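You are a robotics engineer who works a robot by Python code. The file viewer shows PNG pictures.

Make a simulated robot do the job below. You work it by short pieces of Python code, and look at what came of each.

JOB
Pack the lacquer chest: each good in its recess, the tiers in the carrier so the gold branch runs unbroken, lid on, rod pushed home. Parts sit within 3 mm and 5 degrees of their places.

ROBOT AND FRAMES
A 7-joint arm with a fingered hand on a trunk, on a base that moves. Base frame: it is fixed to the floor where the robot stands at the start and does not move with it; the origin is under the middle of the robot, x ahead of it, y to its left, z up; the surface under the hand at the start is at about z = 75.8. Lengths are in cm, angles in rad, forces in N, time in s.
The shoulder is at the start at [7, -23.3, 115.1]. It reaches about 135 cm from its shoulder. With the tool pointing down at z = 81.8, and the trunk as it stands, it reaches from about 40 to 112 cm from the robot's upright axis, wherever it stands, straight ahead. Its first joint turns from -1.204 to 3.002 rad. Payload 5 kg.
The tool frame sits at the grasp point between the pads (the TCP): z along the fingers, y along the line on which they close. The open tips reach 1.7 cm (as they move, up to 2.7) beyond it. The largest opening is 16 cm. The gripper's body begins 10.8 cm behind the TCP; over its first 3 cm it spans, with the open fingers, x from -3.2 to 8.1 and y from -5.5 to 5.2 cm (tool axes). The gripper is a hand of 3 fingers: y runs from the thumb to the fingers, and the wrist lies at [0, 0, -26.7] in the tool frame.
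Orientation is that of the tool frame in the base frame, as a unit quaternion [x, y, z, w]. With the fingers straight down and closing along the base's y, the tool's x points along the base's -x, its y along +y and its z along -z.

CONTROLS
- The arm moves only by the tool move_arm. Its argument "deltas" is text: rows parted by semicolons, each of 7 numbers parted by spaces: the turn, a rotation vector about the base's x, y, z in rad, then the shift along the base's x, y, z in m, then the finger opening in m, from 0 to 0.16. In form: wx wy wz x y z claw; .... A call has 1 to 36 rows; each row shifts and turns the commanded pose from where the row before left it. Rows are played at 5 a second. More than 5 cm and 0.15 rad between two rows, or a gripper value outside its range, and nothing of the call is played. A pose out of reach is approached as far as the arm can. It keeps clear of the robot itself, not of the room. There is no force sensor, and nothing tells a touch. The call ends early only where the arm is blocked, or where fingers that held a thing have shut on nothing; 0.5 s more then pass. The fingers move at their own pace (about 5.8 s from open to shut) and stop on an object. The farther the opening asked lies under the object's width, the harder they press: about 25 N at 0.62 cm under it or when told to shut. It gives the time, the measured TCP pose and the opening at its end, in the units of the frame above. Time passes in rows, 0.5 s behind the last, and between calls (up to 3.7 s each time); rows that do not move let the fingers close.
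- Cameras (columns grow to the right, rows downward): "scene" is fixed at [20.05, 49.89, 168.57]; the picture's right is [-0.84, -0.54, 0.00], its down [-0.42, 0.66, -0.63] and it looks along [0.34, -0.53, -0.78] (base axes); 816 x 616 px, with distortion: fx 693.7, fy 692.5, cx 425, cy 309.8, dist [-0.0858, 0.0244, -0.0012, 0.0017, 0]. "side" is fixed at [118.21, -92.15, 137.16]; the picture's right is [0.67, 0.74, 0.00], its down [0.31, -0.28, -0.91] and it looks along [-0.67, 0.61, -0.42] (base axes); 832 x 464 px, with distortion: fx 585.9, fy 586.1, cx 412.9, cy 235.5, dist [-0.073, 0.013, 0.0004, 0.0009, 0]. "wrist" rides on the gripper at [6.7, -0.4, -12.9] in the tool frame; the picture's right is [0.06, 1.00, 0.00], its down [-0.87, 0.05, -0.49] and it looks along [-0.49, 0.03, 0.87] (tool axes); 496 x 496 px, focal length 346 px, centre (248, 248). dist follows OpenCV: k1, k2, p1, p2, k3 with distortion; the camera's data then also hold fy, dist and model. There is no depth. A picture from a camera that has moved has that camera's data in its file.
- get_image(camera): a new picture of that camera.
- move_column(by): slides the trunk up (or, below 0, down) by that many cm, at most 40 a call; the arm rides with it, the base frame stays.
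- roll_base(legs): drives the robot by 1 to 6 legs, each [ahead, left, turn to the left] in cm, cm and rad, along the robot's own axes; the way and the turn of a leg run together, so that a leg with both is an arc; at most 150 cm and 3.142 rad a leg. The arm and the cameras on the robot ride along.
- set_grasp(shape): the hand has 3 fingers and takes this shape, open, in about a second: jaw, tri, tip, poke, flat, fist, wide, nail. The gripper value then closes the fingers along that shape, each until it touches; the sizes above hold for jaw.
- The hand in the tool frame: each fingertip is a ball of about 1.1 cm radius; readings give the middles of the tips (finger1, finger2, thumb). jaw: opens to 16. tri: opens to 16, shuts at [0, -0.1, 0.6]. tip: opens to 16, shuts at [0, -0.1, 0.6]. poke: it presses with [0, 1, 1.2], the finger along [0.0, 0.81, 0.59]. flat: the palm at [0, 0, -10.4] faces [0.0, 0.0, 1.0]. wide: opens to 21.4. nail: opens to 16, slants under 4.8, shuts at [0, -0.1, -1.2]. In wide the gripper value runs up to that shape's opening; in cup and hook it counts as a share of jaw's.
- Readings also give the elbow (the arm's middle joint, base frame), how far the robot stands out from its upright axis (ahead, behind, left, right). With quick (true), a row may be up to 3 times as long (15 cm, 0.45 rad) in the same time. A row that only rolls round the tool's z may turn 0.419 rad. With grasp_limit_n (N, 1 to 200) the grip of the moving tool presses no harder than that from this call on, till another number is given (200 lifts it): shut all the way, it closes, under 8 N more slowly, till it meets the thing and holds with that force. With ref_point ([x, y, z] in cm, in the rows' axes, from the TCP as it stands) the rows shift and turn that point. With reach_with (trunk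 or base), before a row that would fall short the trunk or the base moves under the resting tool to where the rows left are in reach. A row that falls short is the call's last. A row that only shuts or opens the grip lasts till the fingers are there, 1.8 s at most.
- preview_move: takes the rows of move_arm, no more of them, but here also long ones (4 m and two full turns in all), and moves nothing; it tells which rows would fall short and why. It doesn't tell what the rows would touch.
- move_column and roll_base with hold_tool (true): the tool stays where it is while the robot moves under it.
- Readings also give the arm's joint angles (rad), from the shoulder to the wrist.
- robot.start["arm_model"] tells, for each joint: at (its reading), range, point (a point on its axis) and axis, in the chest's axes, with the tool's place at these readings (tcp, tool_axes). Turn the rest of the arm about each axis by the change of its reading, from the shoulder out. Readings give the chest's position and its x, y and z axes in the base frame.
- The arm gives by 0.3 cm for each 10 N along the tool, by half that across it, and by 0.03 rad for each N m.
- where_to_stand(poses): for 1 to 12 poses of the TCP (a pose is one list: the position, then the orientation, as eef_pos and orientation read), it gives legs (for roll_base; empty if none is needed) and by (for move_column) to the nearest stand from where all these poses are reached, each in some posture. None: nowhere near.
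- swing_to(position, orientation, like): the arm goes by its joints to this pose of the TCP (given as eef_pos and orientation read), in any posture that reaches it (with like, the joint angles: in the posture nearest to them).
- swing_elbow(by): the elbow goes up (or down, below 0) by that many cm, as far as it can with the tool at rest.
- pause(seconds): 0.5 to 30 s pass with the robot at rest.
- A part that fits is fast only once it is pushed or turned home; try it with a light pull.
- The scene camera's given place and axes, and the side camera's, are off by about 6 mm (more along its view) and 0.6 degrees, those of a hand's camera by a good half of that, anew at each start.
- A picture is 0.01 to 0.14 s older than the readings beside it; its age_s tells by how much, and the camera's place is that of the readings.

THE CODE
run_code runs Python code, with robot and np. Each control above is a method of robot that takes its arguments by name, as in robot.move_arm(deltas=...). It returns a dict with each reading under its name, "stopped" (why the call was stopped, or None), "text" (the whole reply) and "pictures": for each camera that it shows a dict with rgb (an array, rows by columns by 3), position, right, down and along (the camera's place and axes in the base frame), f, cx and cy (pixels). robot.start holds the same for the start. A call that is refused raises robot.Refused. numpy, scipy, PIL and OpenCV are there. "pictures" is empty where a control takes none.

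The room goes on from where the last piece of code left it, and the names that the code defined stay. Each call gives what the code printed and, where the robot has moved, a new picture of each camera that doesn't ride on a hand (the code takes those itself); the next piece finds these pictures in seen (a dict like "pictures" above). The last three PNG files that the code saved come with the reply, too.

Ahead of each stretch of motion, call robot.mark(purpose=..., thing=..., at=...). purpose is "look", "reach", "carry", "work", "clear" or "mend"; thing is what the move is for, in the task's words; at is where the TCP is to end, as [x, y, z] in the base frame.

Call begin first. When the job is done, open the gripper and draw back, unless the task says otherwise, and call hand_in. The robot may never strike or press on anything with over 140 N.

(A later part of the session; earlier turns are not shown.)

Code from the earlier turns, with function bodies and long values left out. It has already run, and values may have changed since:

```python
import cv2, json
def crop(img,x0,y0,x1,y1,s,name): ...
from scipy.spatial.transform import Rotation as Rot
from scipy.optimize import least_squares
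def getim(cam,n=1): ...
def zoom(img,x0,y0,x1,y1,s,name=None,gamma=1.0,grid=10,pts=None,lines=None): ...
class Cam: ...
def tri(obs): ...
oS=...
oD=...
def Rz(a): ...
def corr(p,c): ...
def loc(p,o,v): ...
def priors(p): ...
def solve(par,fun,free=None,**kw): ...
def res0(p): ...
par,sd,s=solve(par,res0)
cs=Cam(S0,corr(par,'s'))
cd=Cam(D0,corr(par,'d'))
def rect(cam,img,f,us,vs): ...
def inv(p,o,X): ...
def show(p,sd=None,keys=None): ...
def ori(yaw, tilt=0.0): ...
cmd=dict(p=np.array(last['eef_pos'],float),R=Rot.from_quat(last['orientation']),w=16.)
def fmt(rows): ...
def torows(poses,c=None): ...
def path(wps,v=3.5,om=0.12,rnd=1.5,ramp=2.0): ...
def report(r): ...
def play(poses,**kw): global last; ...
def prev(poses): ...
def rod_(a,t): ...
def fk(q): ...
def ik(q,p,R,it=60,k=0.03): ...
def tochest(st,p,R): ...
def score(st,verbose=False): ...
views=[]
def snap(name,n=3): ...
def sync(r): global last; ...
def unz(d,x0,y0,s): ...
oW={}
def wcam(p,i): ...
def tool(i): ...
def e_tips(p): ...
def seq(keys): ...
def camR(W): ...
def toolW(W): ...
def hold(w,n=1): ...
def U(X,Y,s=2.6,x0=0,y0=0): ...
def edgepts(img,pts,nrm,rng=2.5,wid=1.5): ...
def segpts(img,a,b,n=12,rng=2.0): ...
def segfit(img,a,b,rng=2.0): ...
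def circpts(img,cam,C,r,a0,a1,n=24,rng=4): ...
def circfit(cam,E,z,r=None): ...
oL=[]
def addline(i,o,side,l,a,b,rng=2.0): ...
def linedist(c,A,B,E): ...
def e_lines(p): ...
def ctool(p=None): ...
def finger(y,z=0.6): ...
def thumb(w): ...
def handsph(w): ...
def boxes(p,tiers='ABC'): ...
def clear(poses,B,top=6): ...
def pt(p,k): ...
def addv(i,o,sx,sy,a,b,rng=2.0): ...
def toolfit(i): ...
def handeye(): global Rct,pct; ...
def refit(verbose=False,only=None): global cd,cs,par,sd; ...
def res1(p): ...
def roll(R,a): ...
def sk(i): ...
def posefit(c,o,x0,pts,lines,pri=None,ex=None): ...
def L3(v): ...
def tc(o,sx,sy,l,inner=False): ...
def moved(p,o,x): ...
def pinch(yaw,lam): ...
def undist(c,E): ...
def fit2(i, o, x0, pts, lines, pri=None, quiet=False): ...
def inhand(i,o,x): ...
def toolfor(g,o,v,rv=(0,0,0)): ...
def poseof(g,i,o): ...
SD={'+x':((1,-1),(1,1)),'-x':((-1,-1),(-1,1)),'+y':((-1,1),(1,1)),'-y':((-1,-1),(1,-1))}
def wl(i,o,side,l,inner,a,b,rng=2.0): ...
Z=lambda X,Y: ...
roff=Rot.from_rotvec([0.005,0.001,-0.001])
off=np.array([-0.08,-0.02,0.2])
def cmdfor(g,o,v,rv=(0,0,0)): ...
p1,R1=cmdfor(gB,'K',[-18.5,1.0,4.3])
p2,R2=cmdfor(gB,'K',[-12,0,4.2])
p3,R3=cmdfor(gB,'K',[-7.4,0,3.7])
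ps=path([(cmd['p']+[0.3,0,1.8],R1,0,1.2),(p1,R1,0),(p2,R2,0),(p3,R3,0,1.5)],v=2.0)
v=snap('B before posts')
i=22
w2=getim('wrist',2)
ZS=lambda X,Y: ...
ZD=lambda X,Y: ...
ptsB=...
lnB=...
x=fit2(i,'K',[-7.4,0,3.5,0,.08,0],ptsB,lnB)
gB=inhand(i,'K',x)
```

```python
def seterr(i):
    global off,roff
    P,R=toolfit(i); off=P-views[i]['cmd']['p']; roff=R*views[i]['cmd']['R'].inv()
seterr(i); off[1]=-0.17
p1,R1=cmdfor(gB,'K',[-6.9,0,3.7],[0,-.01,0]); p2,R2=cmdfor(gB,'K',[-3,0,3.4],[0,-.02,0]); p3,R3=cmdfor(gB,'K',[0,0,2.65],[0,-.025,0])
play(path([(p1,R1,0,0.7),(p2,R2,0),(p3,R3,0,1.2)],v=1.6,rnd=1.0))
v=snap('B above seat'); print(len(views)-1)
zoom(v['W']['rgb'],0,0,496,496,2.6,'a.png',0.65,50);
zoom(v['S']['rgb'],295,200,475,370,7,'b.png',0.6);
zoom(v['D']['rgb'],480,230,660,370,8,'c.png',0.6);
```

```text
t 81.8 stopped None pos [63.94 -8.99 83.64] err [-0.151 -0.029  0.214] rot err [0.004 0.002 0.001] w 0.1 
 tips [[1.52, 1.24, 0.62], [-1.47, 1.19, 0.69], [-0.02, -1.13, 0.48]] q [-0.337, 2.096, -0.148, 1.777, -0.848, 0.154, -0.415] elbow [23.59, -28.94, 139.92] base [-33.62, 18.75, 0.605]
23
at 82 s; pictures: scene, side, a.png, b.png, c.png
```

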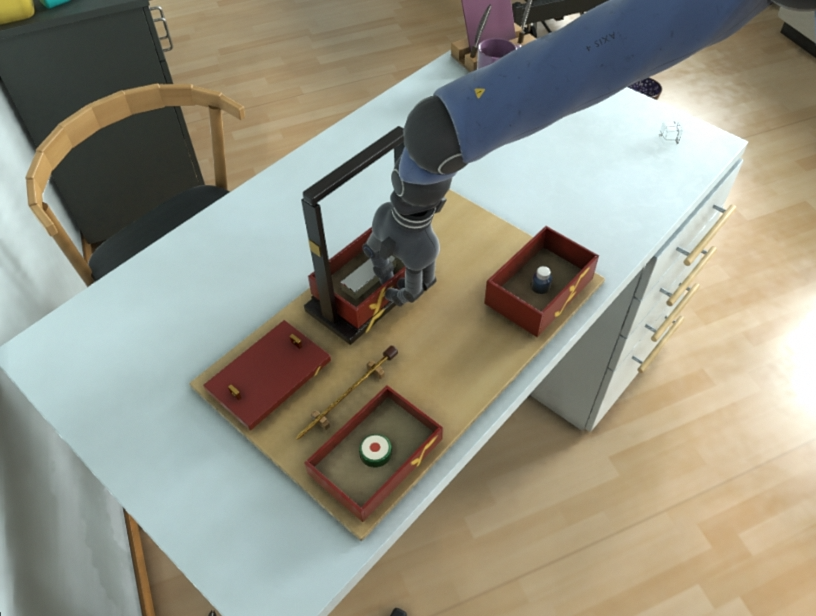

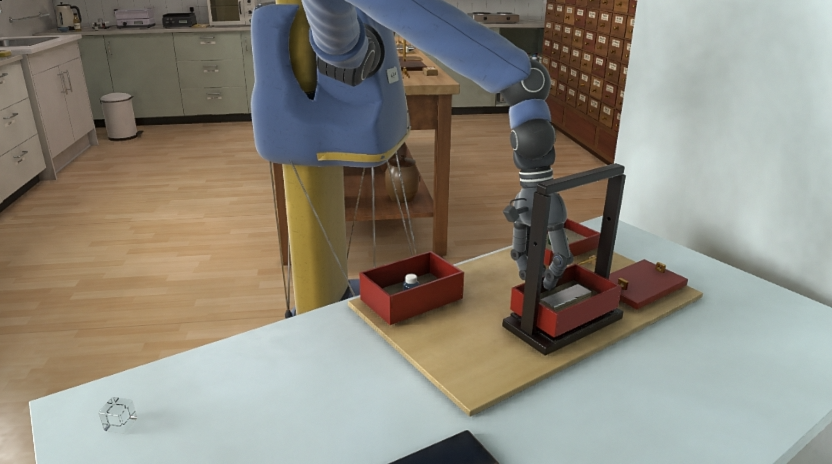

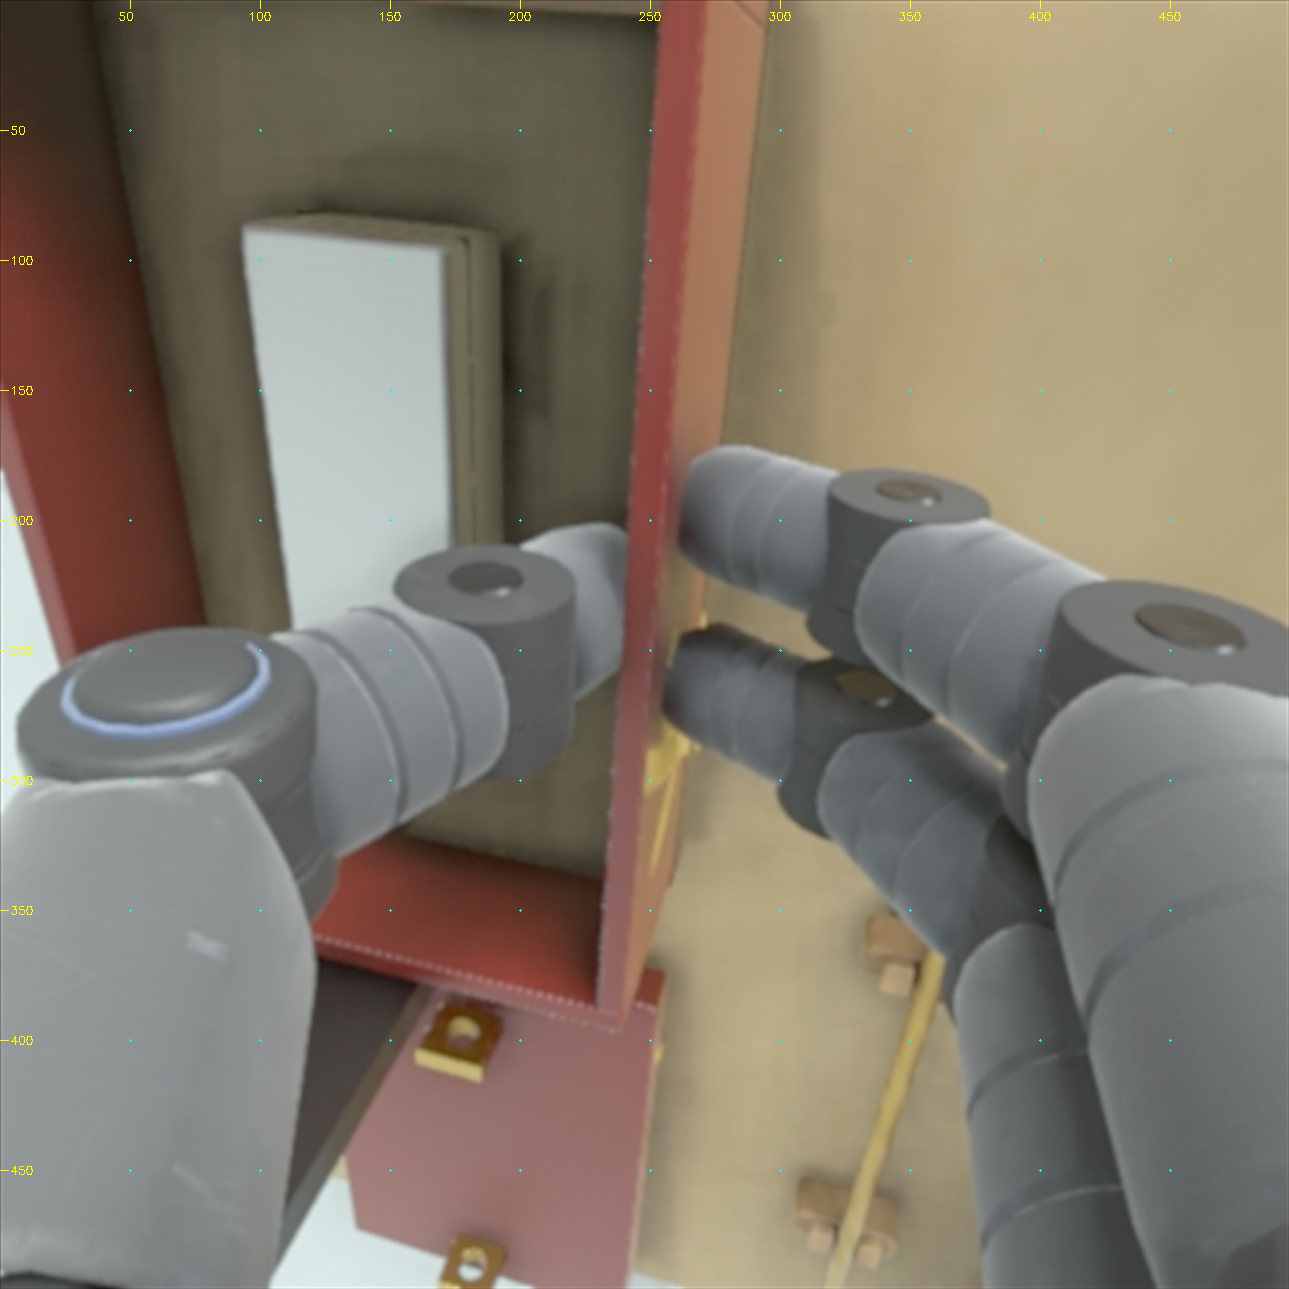

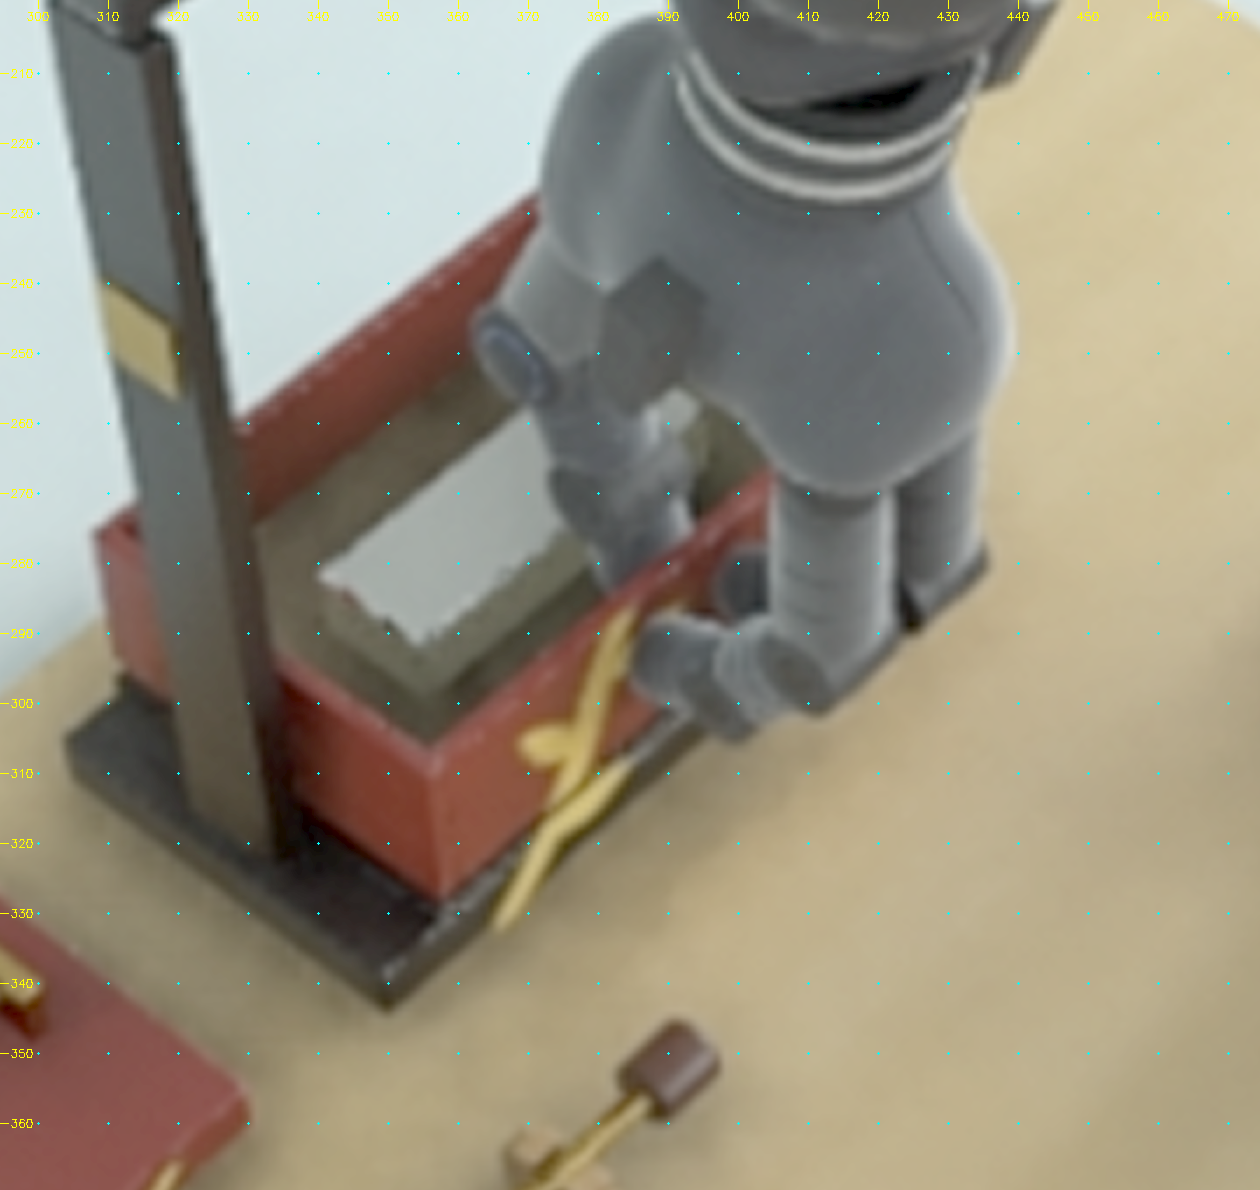

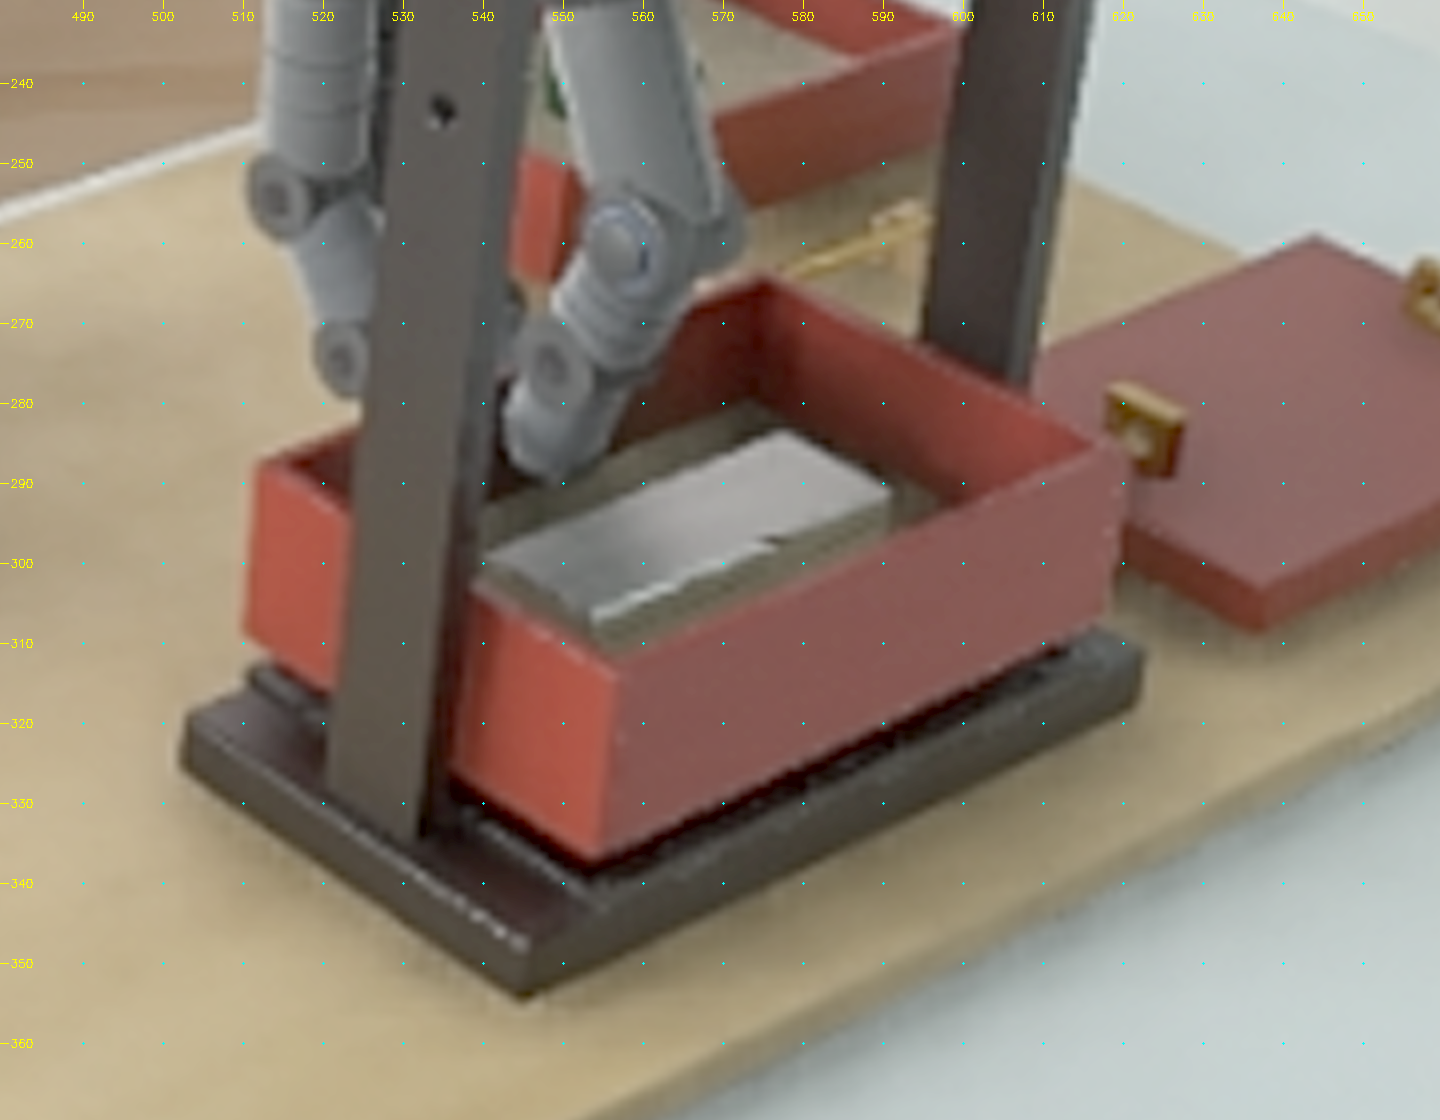

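```python
bS=np.mean([cs.proj(pt(par,k))-v for k,v in oS.items() if k[0]=='K'],0); bD=np.mean([cd.proj(pt(par,k))-v for k,v in oD.items() if k[0]=='K'],0); print(bS,bD)
i=23
oW[i]=unz({('L',-1,-1,'b'):(665,972),('L',-1,-1,'t'):(658,1009),('L',1,1,'t'):(356,1224)},0,0,2.6)
addv(i,'Po',-1,1,(325,1183),(275,1262)); addline(i,'L','+y','t',(365,1227),(445,1251)); addv(i,'Pi',-1,1,(415,992),(298,1185))
ZS=lambda X,Y:U(X,Y,7,295,200)+bS; ZD=lambda X,Y:U(X,Y,8,480,230)+bD
ptsB=[('w',tc('B',-1,1,'t'),U(620,1032)),('s',tc('B',1,1,'t'),ZS(93,532)),('s',tc('B',-1,1,'t'),ZS(430,768)),('s',tc('B',1,1,'b'),ZS(113,657)),('s',tc('B',-1,1,'b'),ZS(442,905)),
('d',tc('B',-1,-1,'t'),ZD(256,461)),('d',tc('B',-1,-1,'b'),ZD(241,635)),('d',tc('B',1,1,'t'),ZD(1128,447)),('d',tc('B',1,1,'b'),ZD(1108,611)),('d',tc('B',1,-1,'t'),ZD(617,672)),('d',tc('B',1,-1,'b'),ZD(596,860)),('d',tc('B',-1,1,'t'),ZD(766,267))]
lnB=[wl(i,'B','-x','t',True,(659,30),(629,510)),wl(i,'B','-x','t',True,(617,690),(598,990)),wl(i,'B','+x','b',True,(97,40),(207,610)),wl(i,'B','+x','t',False,(3,470),(58,660)),wl(i,'B','+y','b',True,(400,836),(595,879)),wl(i,'B','+y','t',False,(325,959),(410,980),1.5),wl(i,'B','-x','b',False,(762,50),(724,430))]
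x=fit2(i,'K',[0,0,2.6,0,0,0],[p for p in ptsB if p[0]!='w'],[])
x=fit2(i,'K',[0,0,2.6,0,0,0],ptsB,lnB)
gB=inhand(i,'K',x); print(gB[0],gB[1].as_rotvec())
```

```text
[-0.21  0.  ] [0.026 0.087]
pose [-0.222  0.064  2.523  0.008 -0.01   0.002] sd [0.046 0.053 0.039 0.005 0.006 0.003] 
res [ 0.1  0.  -0.2  2.5  0.9 -0.1  0.1 -2.3  0.3  0.6  0.9  0.   1.2 -0.9 -1.1  0.8 -0.2  0.9 -0.2 -1.   0.2 -0.7  1.   0.  -1.4 -0.4  0.   2.5  0.1 -0.2 -0.9
 -0.5  0.3 -0.2 -0.  -1.2  0.7  0.7  0.3 -0.1]
pose [-0.181  0.02   2.548  0.002 -0.013  0.001] sd [0.019 0.025 0.027 0.003 0.002 0.002] 
res [ 0.5  0.4  0.  -0.3 -0.4  2.5  0.9 -0.8 -0.  -2.7  0.4  0.2  0.9 -0.3  1.4 -0.6 -1.   1.3 -0.1  0.2 -0.2 -1.5  0.4 -0.1  0.1  0.2 -0.4  0.7  1.8  1.4 -0.8
 -1.   0.1 -0.2  0.1 -0.4 -0.7 -0.6  0.8  0.2 -1.5 -0.2 -0.1  2.5  0.  -0.2 -0.8 -0.4  0.2 -0.2  0.  -1.4  1.1  0.1  0.4  0. ]
tool err [-0.204 -0.198  0.097] [0.005 0.003 0.001]
[-0.047 -4.269  5.101] [ 2.103 -2.094  0.241]
at 82 s; pictures: none, as the robot has not moved
```

```python
seterr(i)
ps=[(*cmdfor(gB,'K',[-0.01,0,z],[0,-.004,0]),0) for z in (2.4,2.2,1.95,1.7,1.52)]
play(ps)
v=snap('B seated'); print(len(views)-1)
zoom(v['W']['rgb'],0,0,496,496,2.6,'a.png',0.65,50);
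zoom(v['S']['rgb'],295,200,475,370,7,'b.png',0.6);
zoom(v['D']['rgb'],480,230,660,370,8,'c.png',0.6);
```

```text
t 82.9 stopped None pos [64.17 -8.97 82.76] err [-0.123  0.026  0.316] rot err [ 0.005 -0.004  0.003] w 0.11 
 tips [[1.52, 1.24, 0.62], [-1.49, 1.13, 0.57], [0.02, -1.04, 0.53]] q [-0.36, 2.093, -0.138, 1.765, -0.841, 0.152, -0.419] elbow [24.1, -28.57, 139.48] base [-33.62, 18.75, 0.605]
24
at 83 s; pictures: scene, side, a.png, b.png, c.png
```

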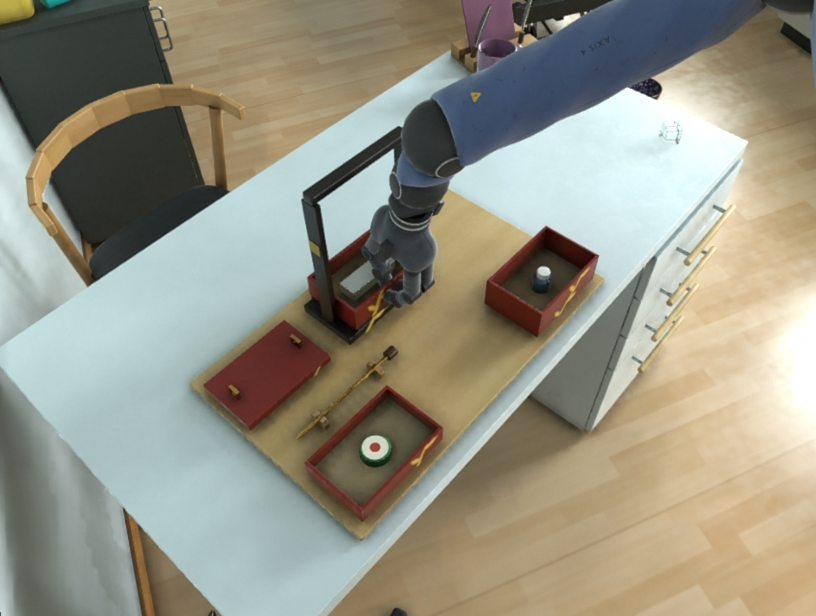

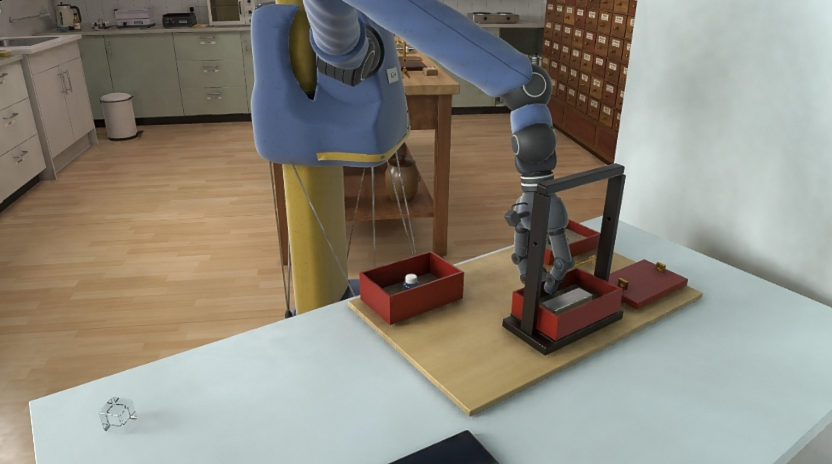

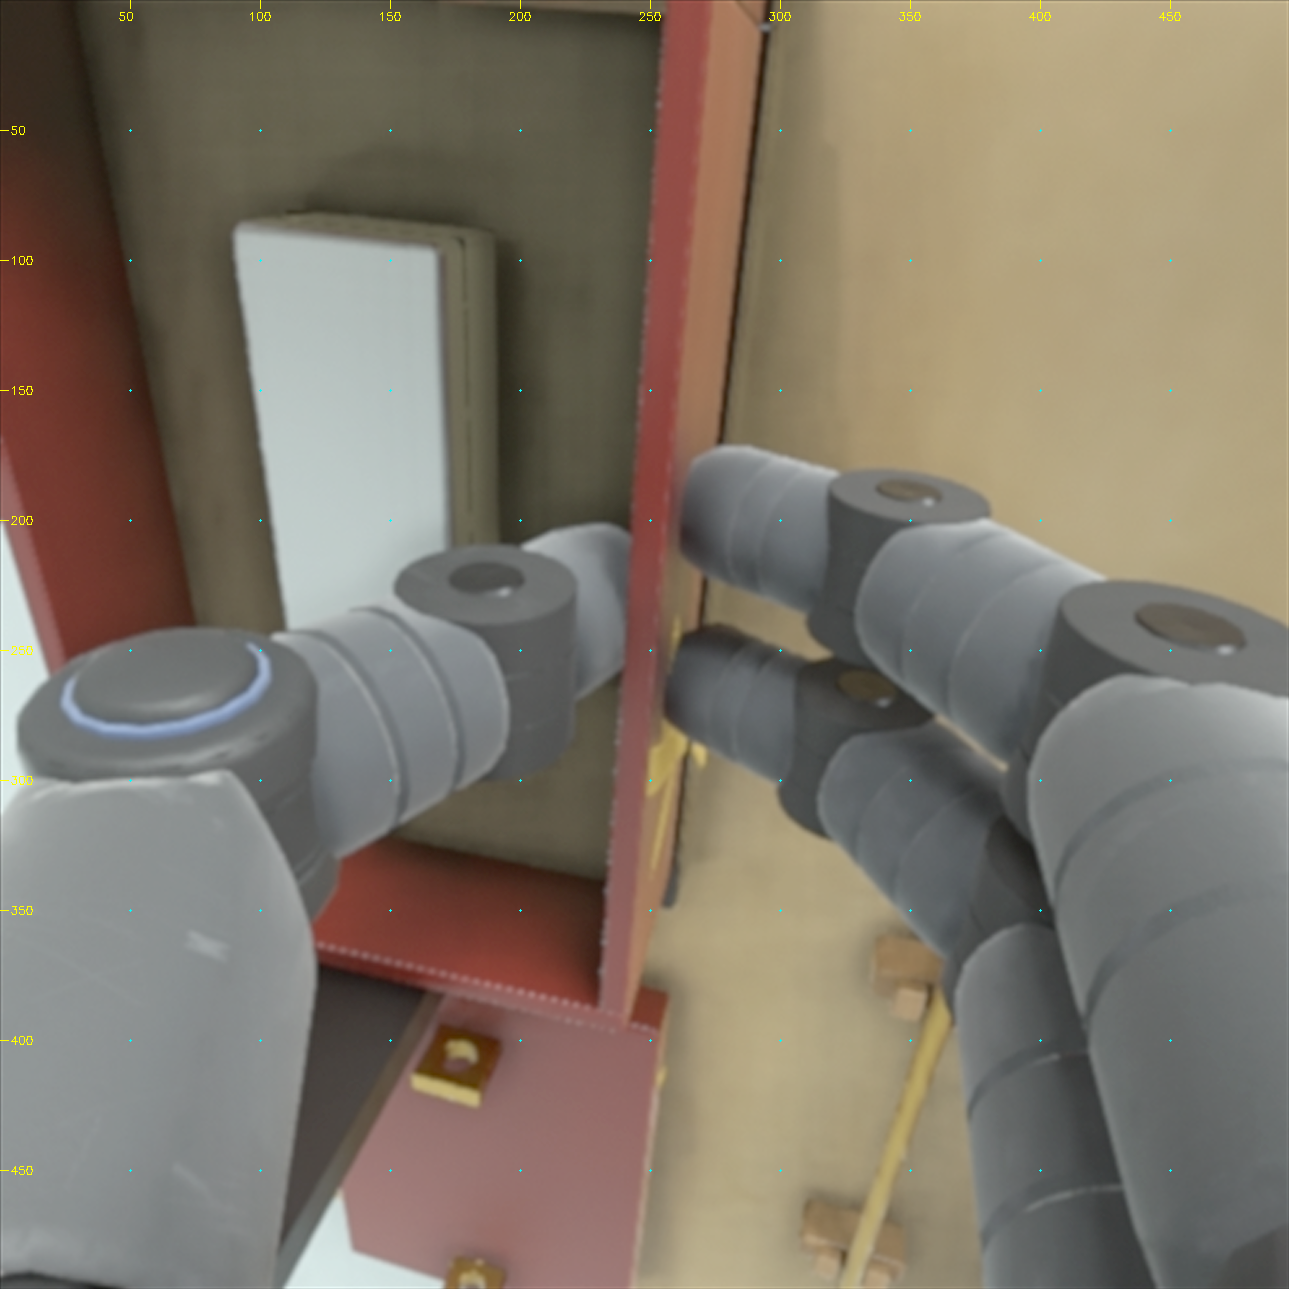

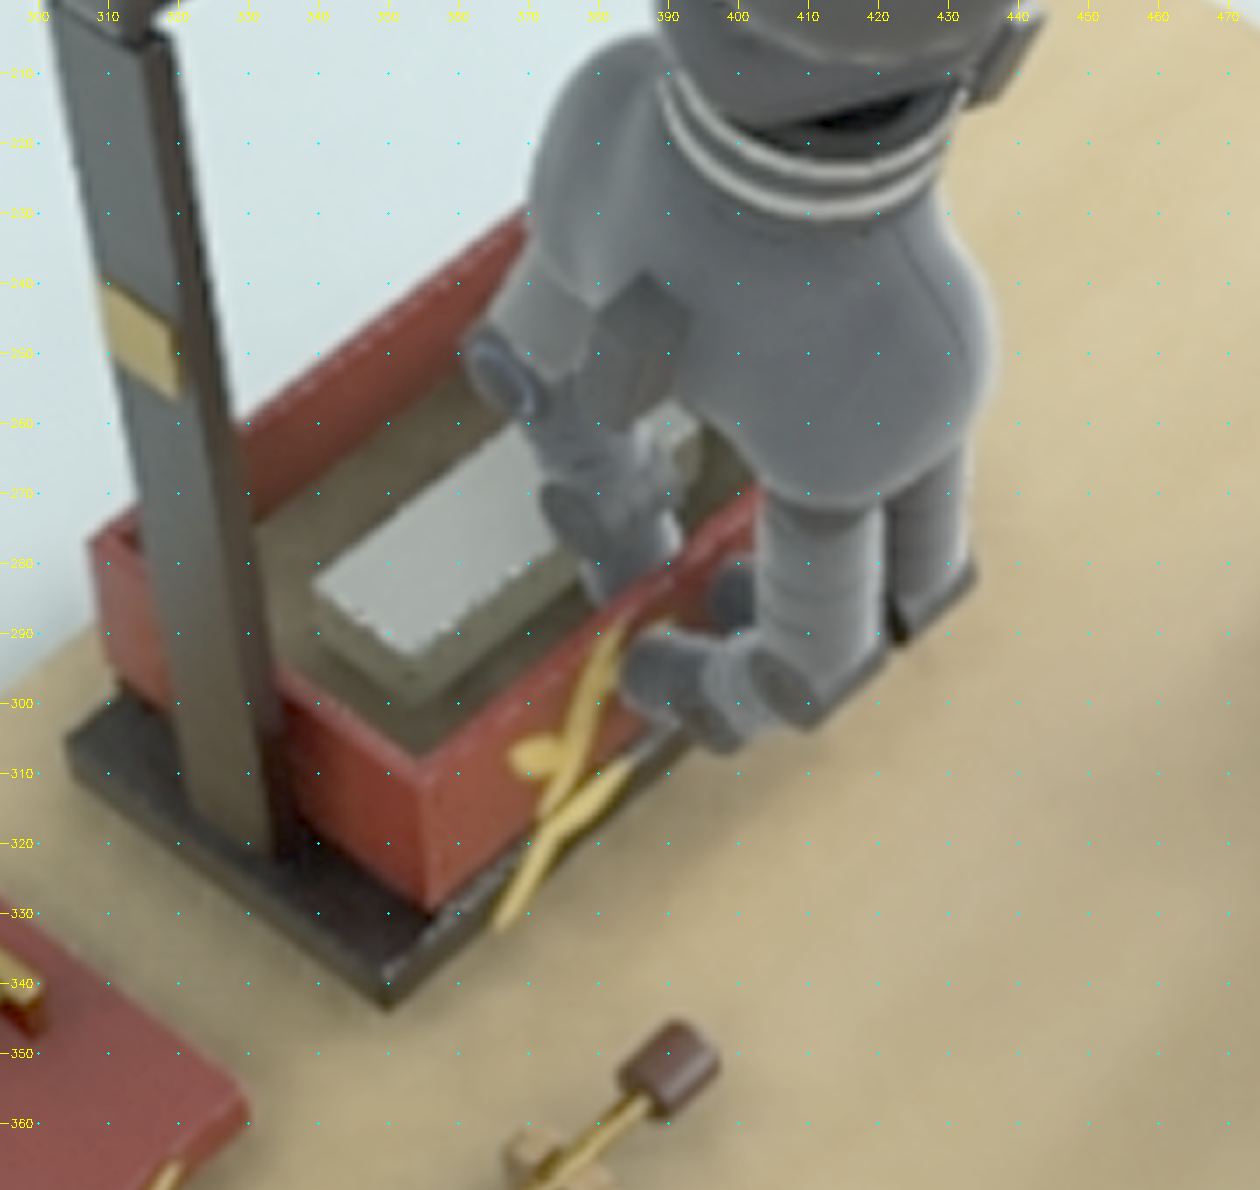

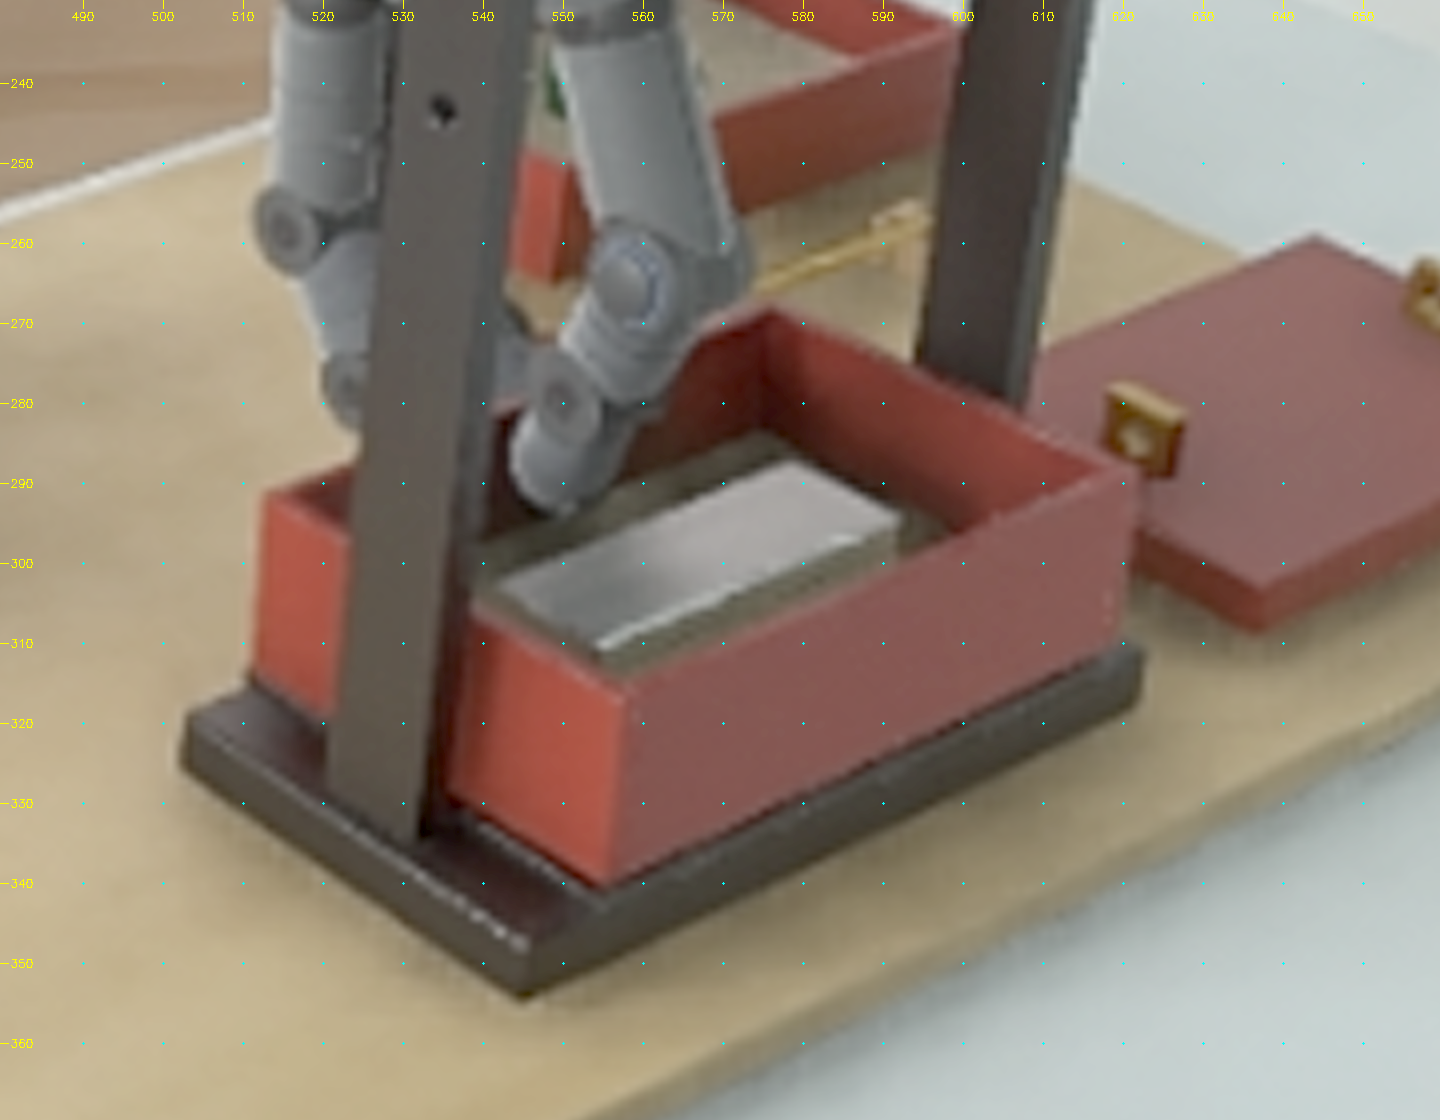

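```python
i=24
oW[i]=unz({('L',-1,-1,'b'):(668,994),('L',-1,-1,'t'):(661,1031),('L',1,1,'t'):(352,1249),('K',-1,1,'t'):(676,909)},0,0,2.6)
addv(i,'Po',-1,1,(320,1208),(281,1265)); addline(i,'L','+y','t',(362,1252),(435,1272)); addv(i,'Pi',-1,1,(420,998),(295,1203))
ptsB=[('w',tc('B',-1,1,'t'),U(622,1032)),('s',tc('B',1,1,'t'),ZS(86,541)),('s',tc('B',-1,1,'t'),ZS(419,778)),('s',tc('B',1,1,'b'),ZS(106,666)),('s',tc('B',-1,1,'b'),ZS(431,914)),
('d',tc('B',-1,-1,'t'),ZD(263,493)),('d',tc('B',-1,-1,'b'),ZD(250,668)),('d',tc('B',1,1,'t'),ZD(1136,468)),('d',tc('B',1,1,'b'),ZD(1119,636)),('d',tc('B',1,-1,'t'),ZD(627,695)),('d',tc('B',1,-1,'b'),ZD(608,888)),('d',tc('B',-1,1,'t'),ZD(770,300))]
lnB=[wl(i,'B','-x','t',True,(664,30),(633,510)),wl(i,'B','-x','t',True,(620,690),(601,990)),wl(i,'B','+x','b',True,(80,40),(195,610)),wl(i,'B','+x','t',False,(3,527),(45,670)),wl(i,'B','+y','b',True,(400,841),(595,880)),wl(i,'B','+y','t',False,(328,967),(415,986),1.5),wl(i,'B','-x','b',False,(758,50),(720,430),1.5)]
x=fit2(i,'K',[0,0,1.7,0,0,0],[p for p in ptsB if p[0]!='w'],[])
x=fit2(i,'K',[0,0,1.7,0,0,0],ptsB,lnB)
g2=inhand(i,'K',x); print(g2[0],g2[1].as_rotvec())
```

```text
weak edge [122.769 464.308] [107.769 486.231]
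weak edge [161.231 383.538] [113.154 462.385]
pose [ 0.164  0.099  1.927  0.006 -0.031  0.002] sd [0.049 0.054 0.041 0.005 0.007 0.003] 
res [ 0.2  0.2  0.9  4.1  0.2 -0.9  0.3 -1.6  0.5  0.6  1.2 -0.   1.1 -0.2 -1.1  0.8 -0.4  1.4 -0.2 -1.5  0.8 -1.4 -0.  -0.7 -2.7  0.3 -1.3  0.2 -4.  -1.7 -0.2
  5.6 -0.6 -0.1 -1.7  2.5  1.5  0.9  1.8  0.9 -1.4 -0.7]
pose [ 0.115  0.136  1.908  0.002 -0.037  0.   ] sd [0.021 0.026 0.028 0.003 0.003 0.002] 
res [ 0.4  1.1  0.4  1.1  0.9  5.8  0.3 -0.4  0.3 -0.3  0.3  0.1  1.1 -0.3  0.8 -0.5 -1.3  0.7 -0.9  0.1 -0.5 -2.5  0.7 -1.   0.5 -0.4 -0.3  0.3  2.8  1.5 -1.
 -1.5 -0.4 -0.4  0.1 -0.4 -1.2 -1.3  0.3 -0.7 -2.3  0.4 -1.5  0.2 -3.4 -1.8  0.2  6.  -0.6  0.  -1.4  2.8  1.1  1.   2.6  0.4 -1.3 -1.2]
tool err [-0.143 -0.002  0.237] [ 0.005 -0.007  0.002]
[ 0.029 -4.366  4.927] [ 2.117 -2.106  0.219]
at 83 s; pictures: none, as the robot has not moved
```

```python
oL[:]=[o for o in oL if o[0]!=24]
p0=cmd['p']; R1=cmd['R']
play([(p0+L3([-0.1,-0.06,0]),R1,0),(p0+L3([-0.2,-0.12,0]),R1,0)])
v=snap('B seated 2'); print(len(views)-1)
zoom(v['W']['rgb'],0,0,496,496,2.6,'a.png',0.65,50);
zoom(v['S']['rgb'],295,200,475,370,7,'b.png',0.6);
zoom(v['D']['rgb'],480,230,660,370,8,'c.png',0.6);
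```

```text
t 83.6 stopped None pos [64.11 -9.15 82.68] err [ 0.031 -0.063  0.236] rot err [ 0.005 -0.004  0.003] w 0.08 
 tips [[1.55, 1.12, 0.6], [-1.48, 1.11, 0.5], [-0.02, -1.13, 0.53]] q [-0.353, 2.091, -0.143, 1.77, -0.841, 0.148, -0.419] elbow [24.12, -28.68, 139.59] base [-33.62, 18.75, 0.606]
25
at 84 s; pictures: scene, side, a.png, b.png, c.png
```

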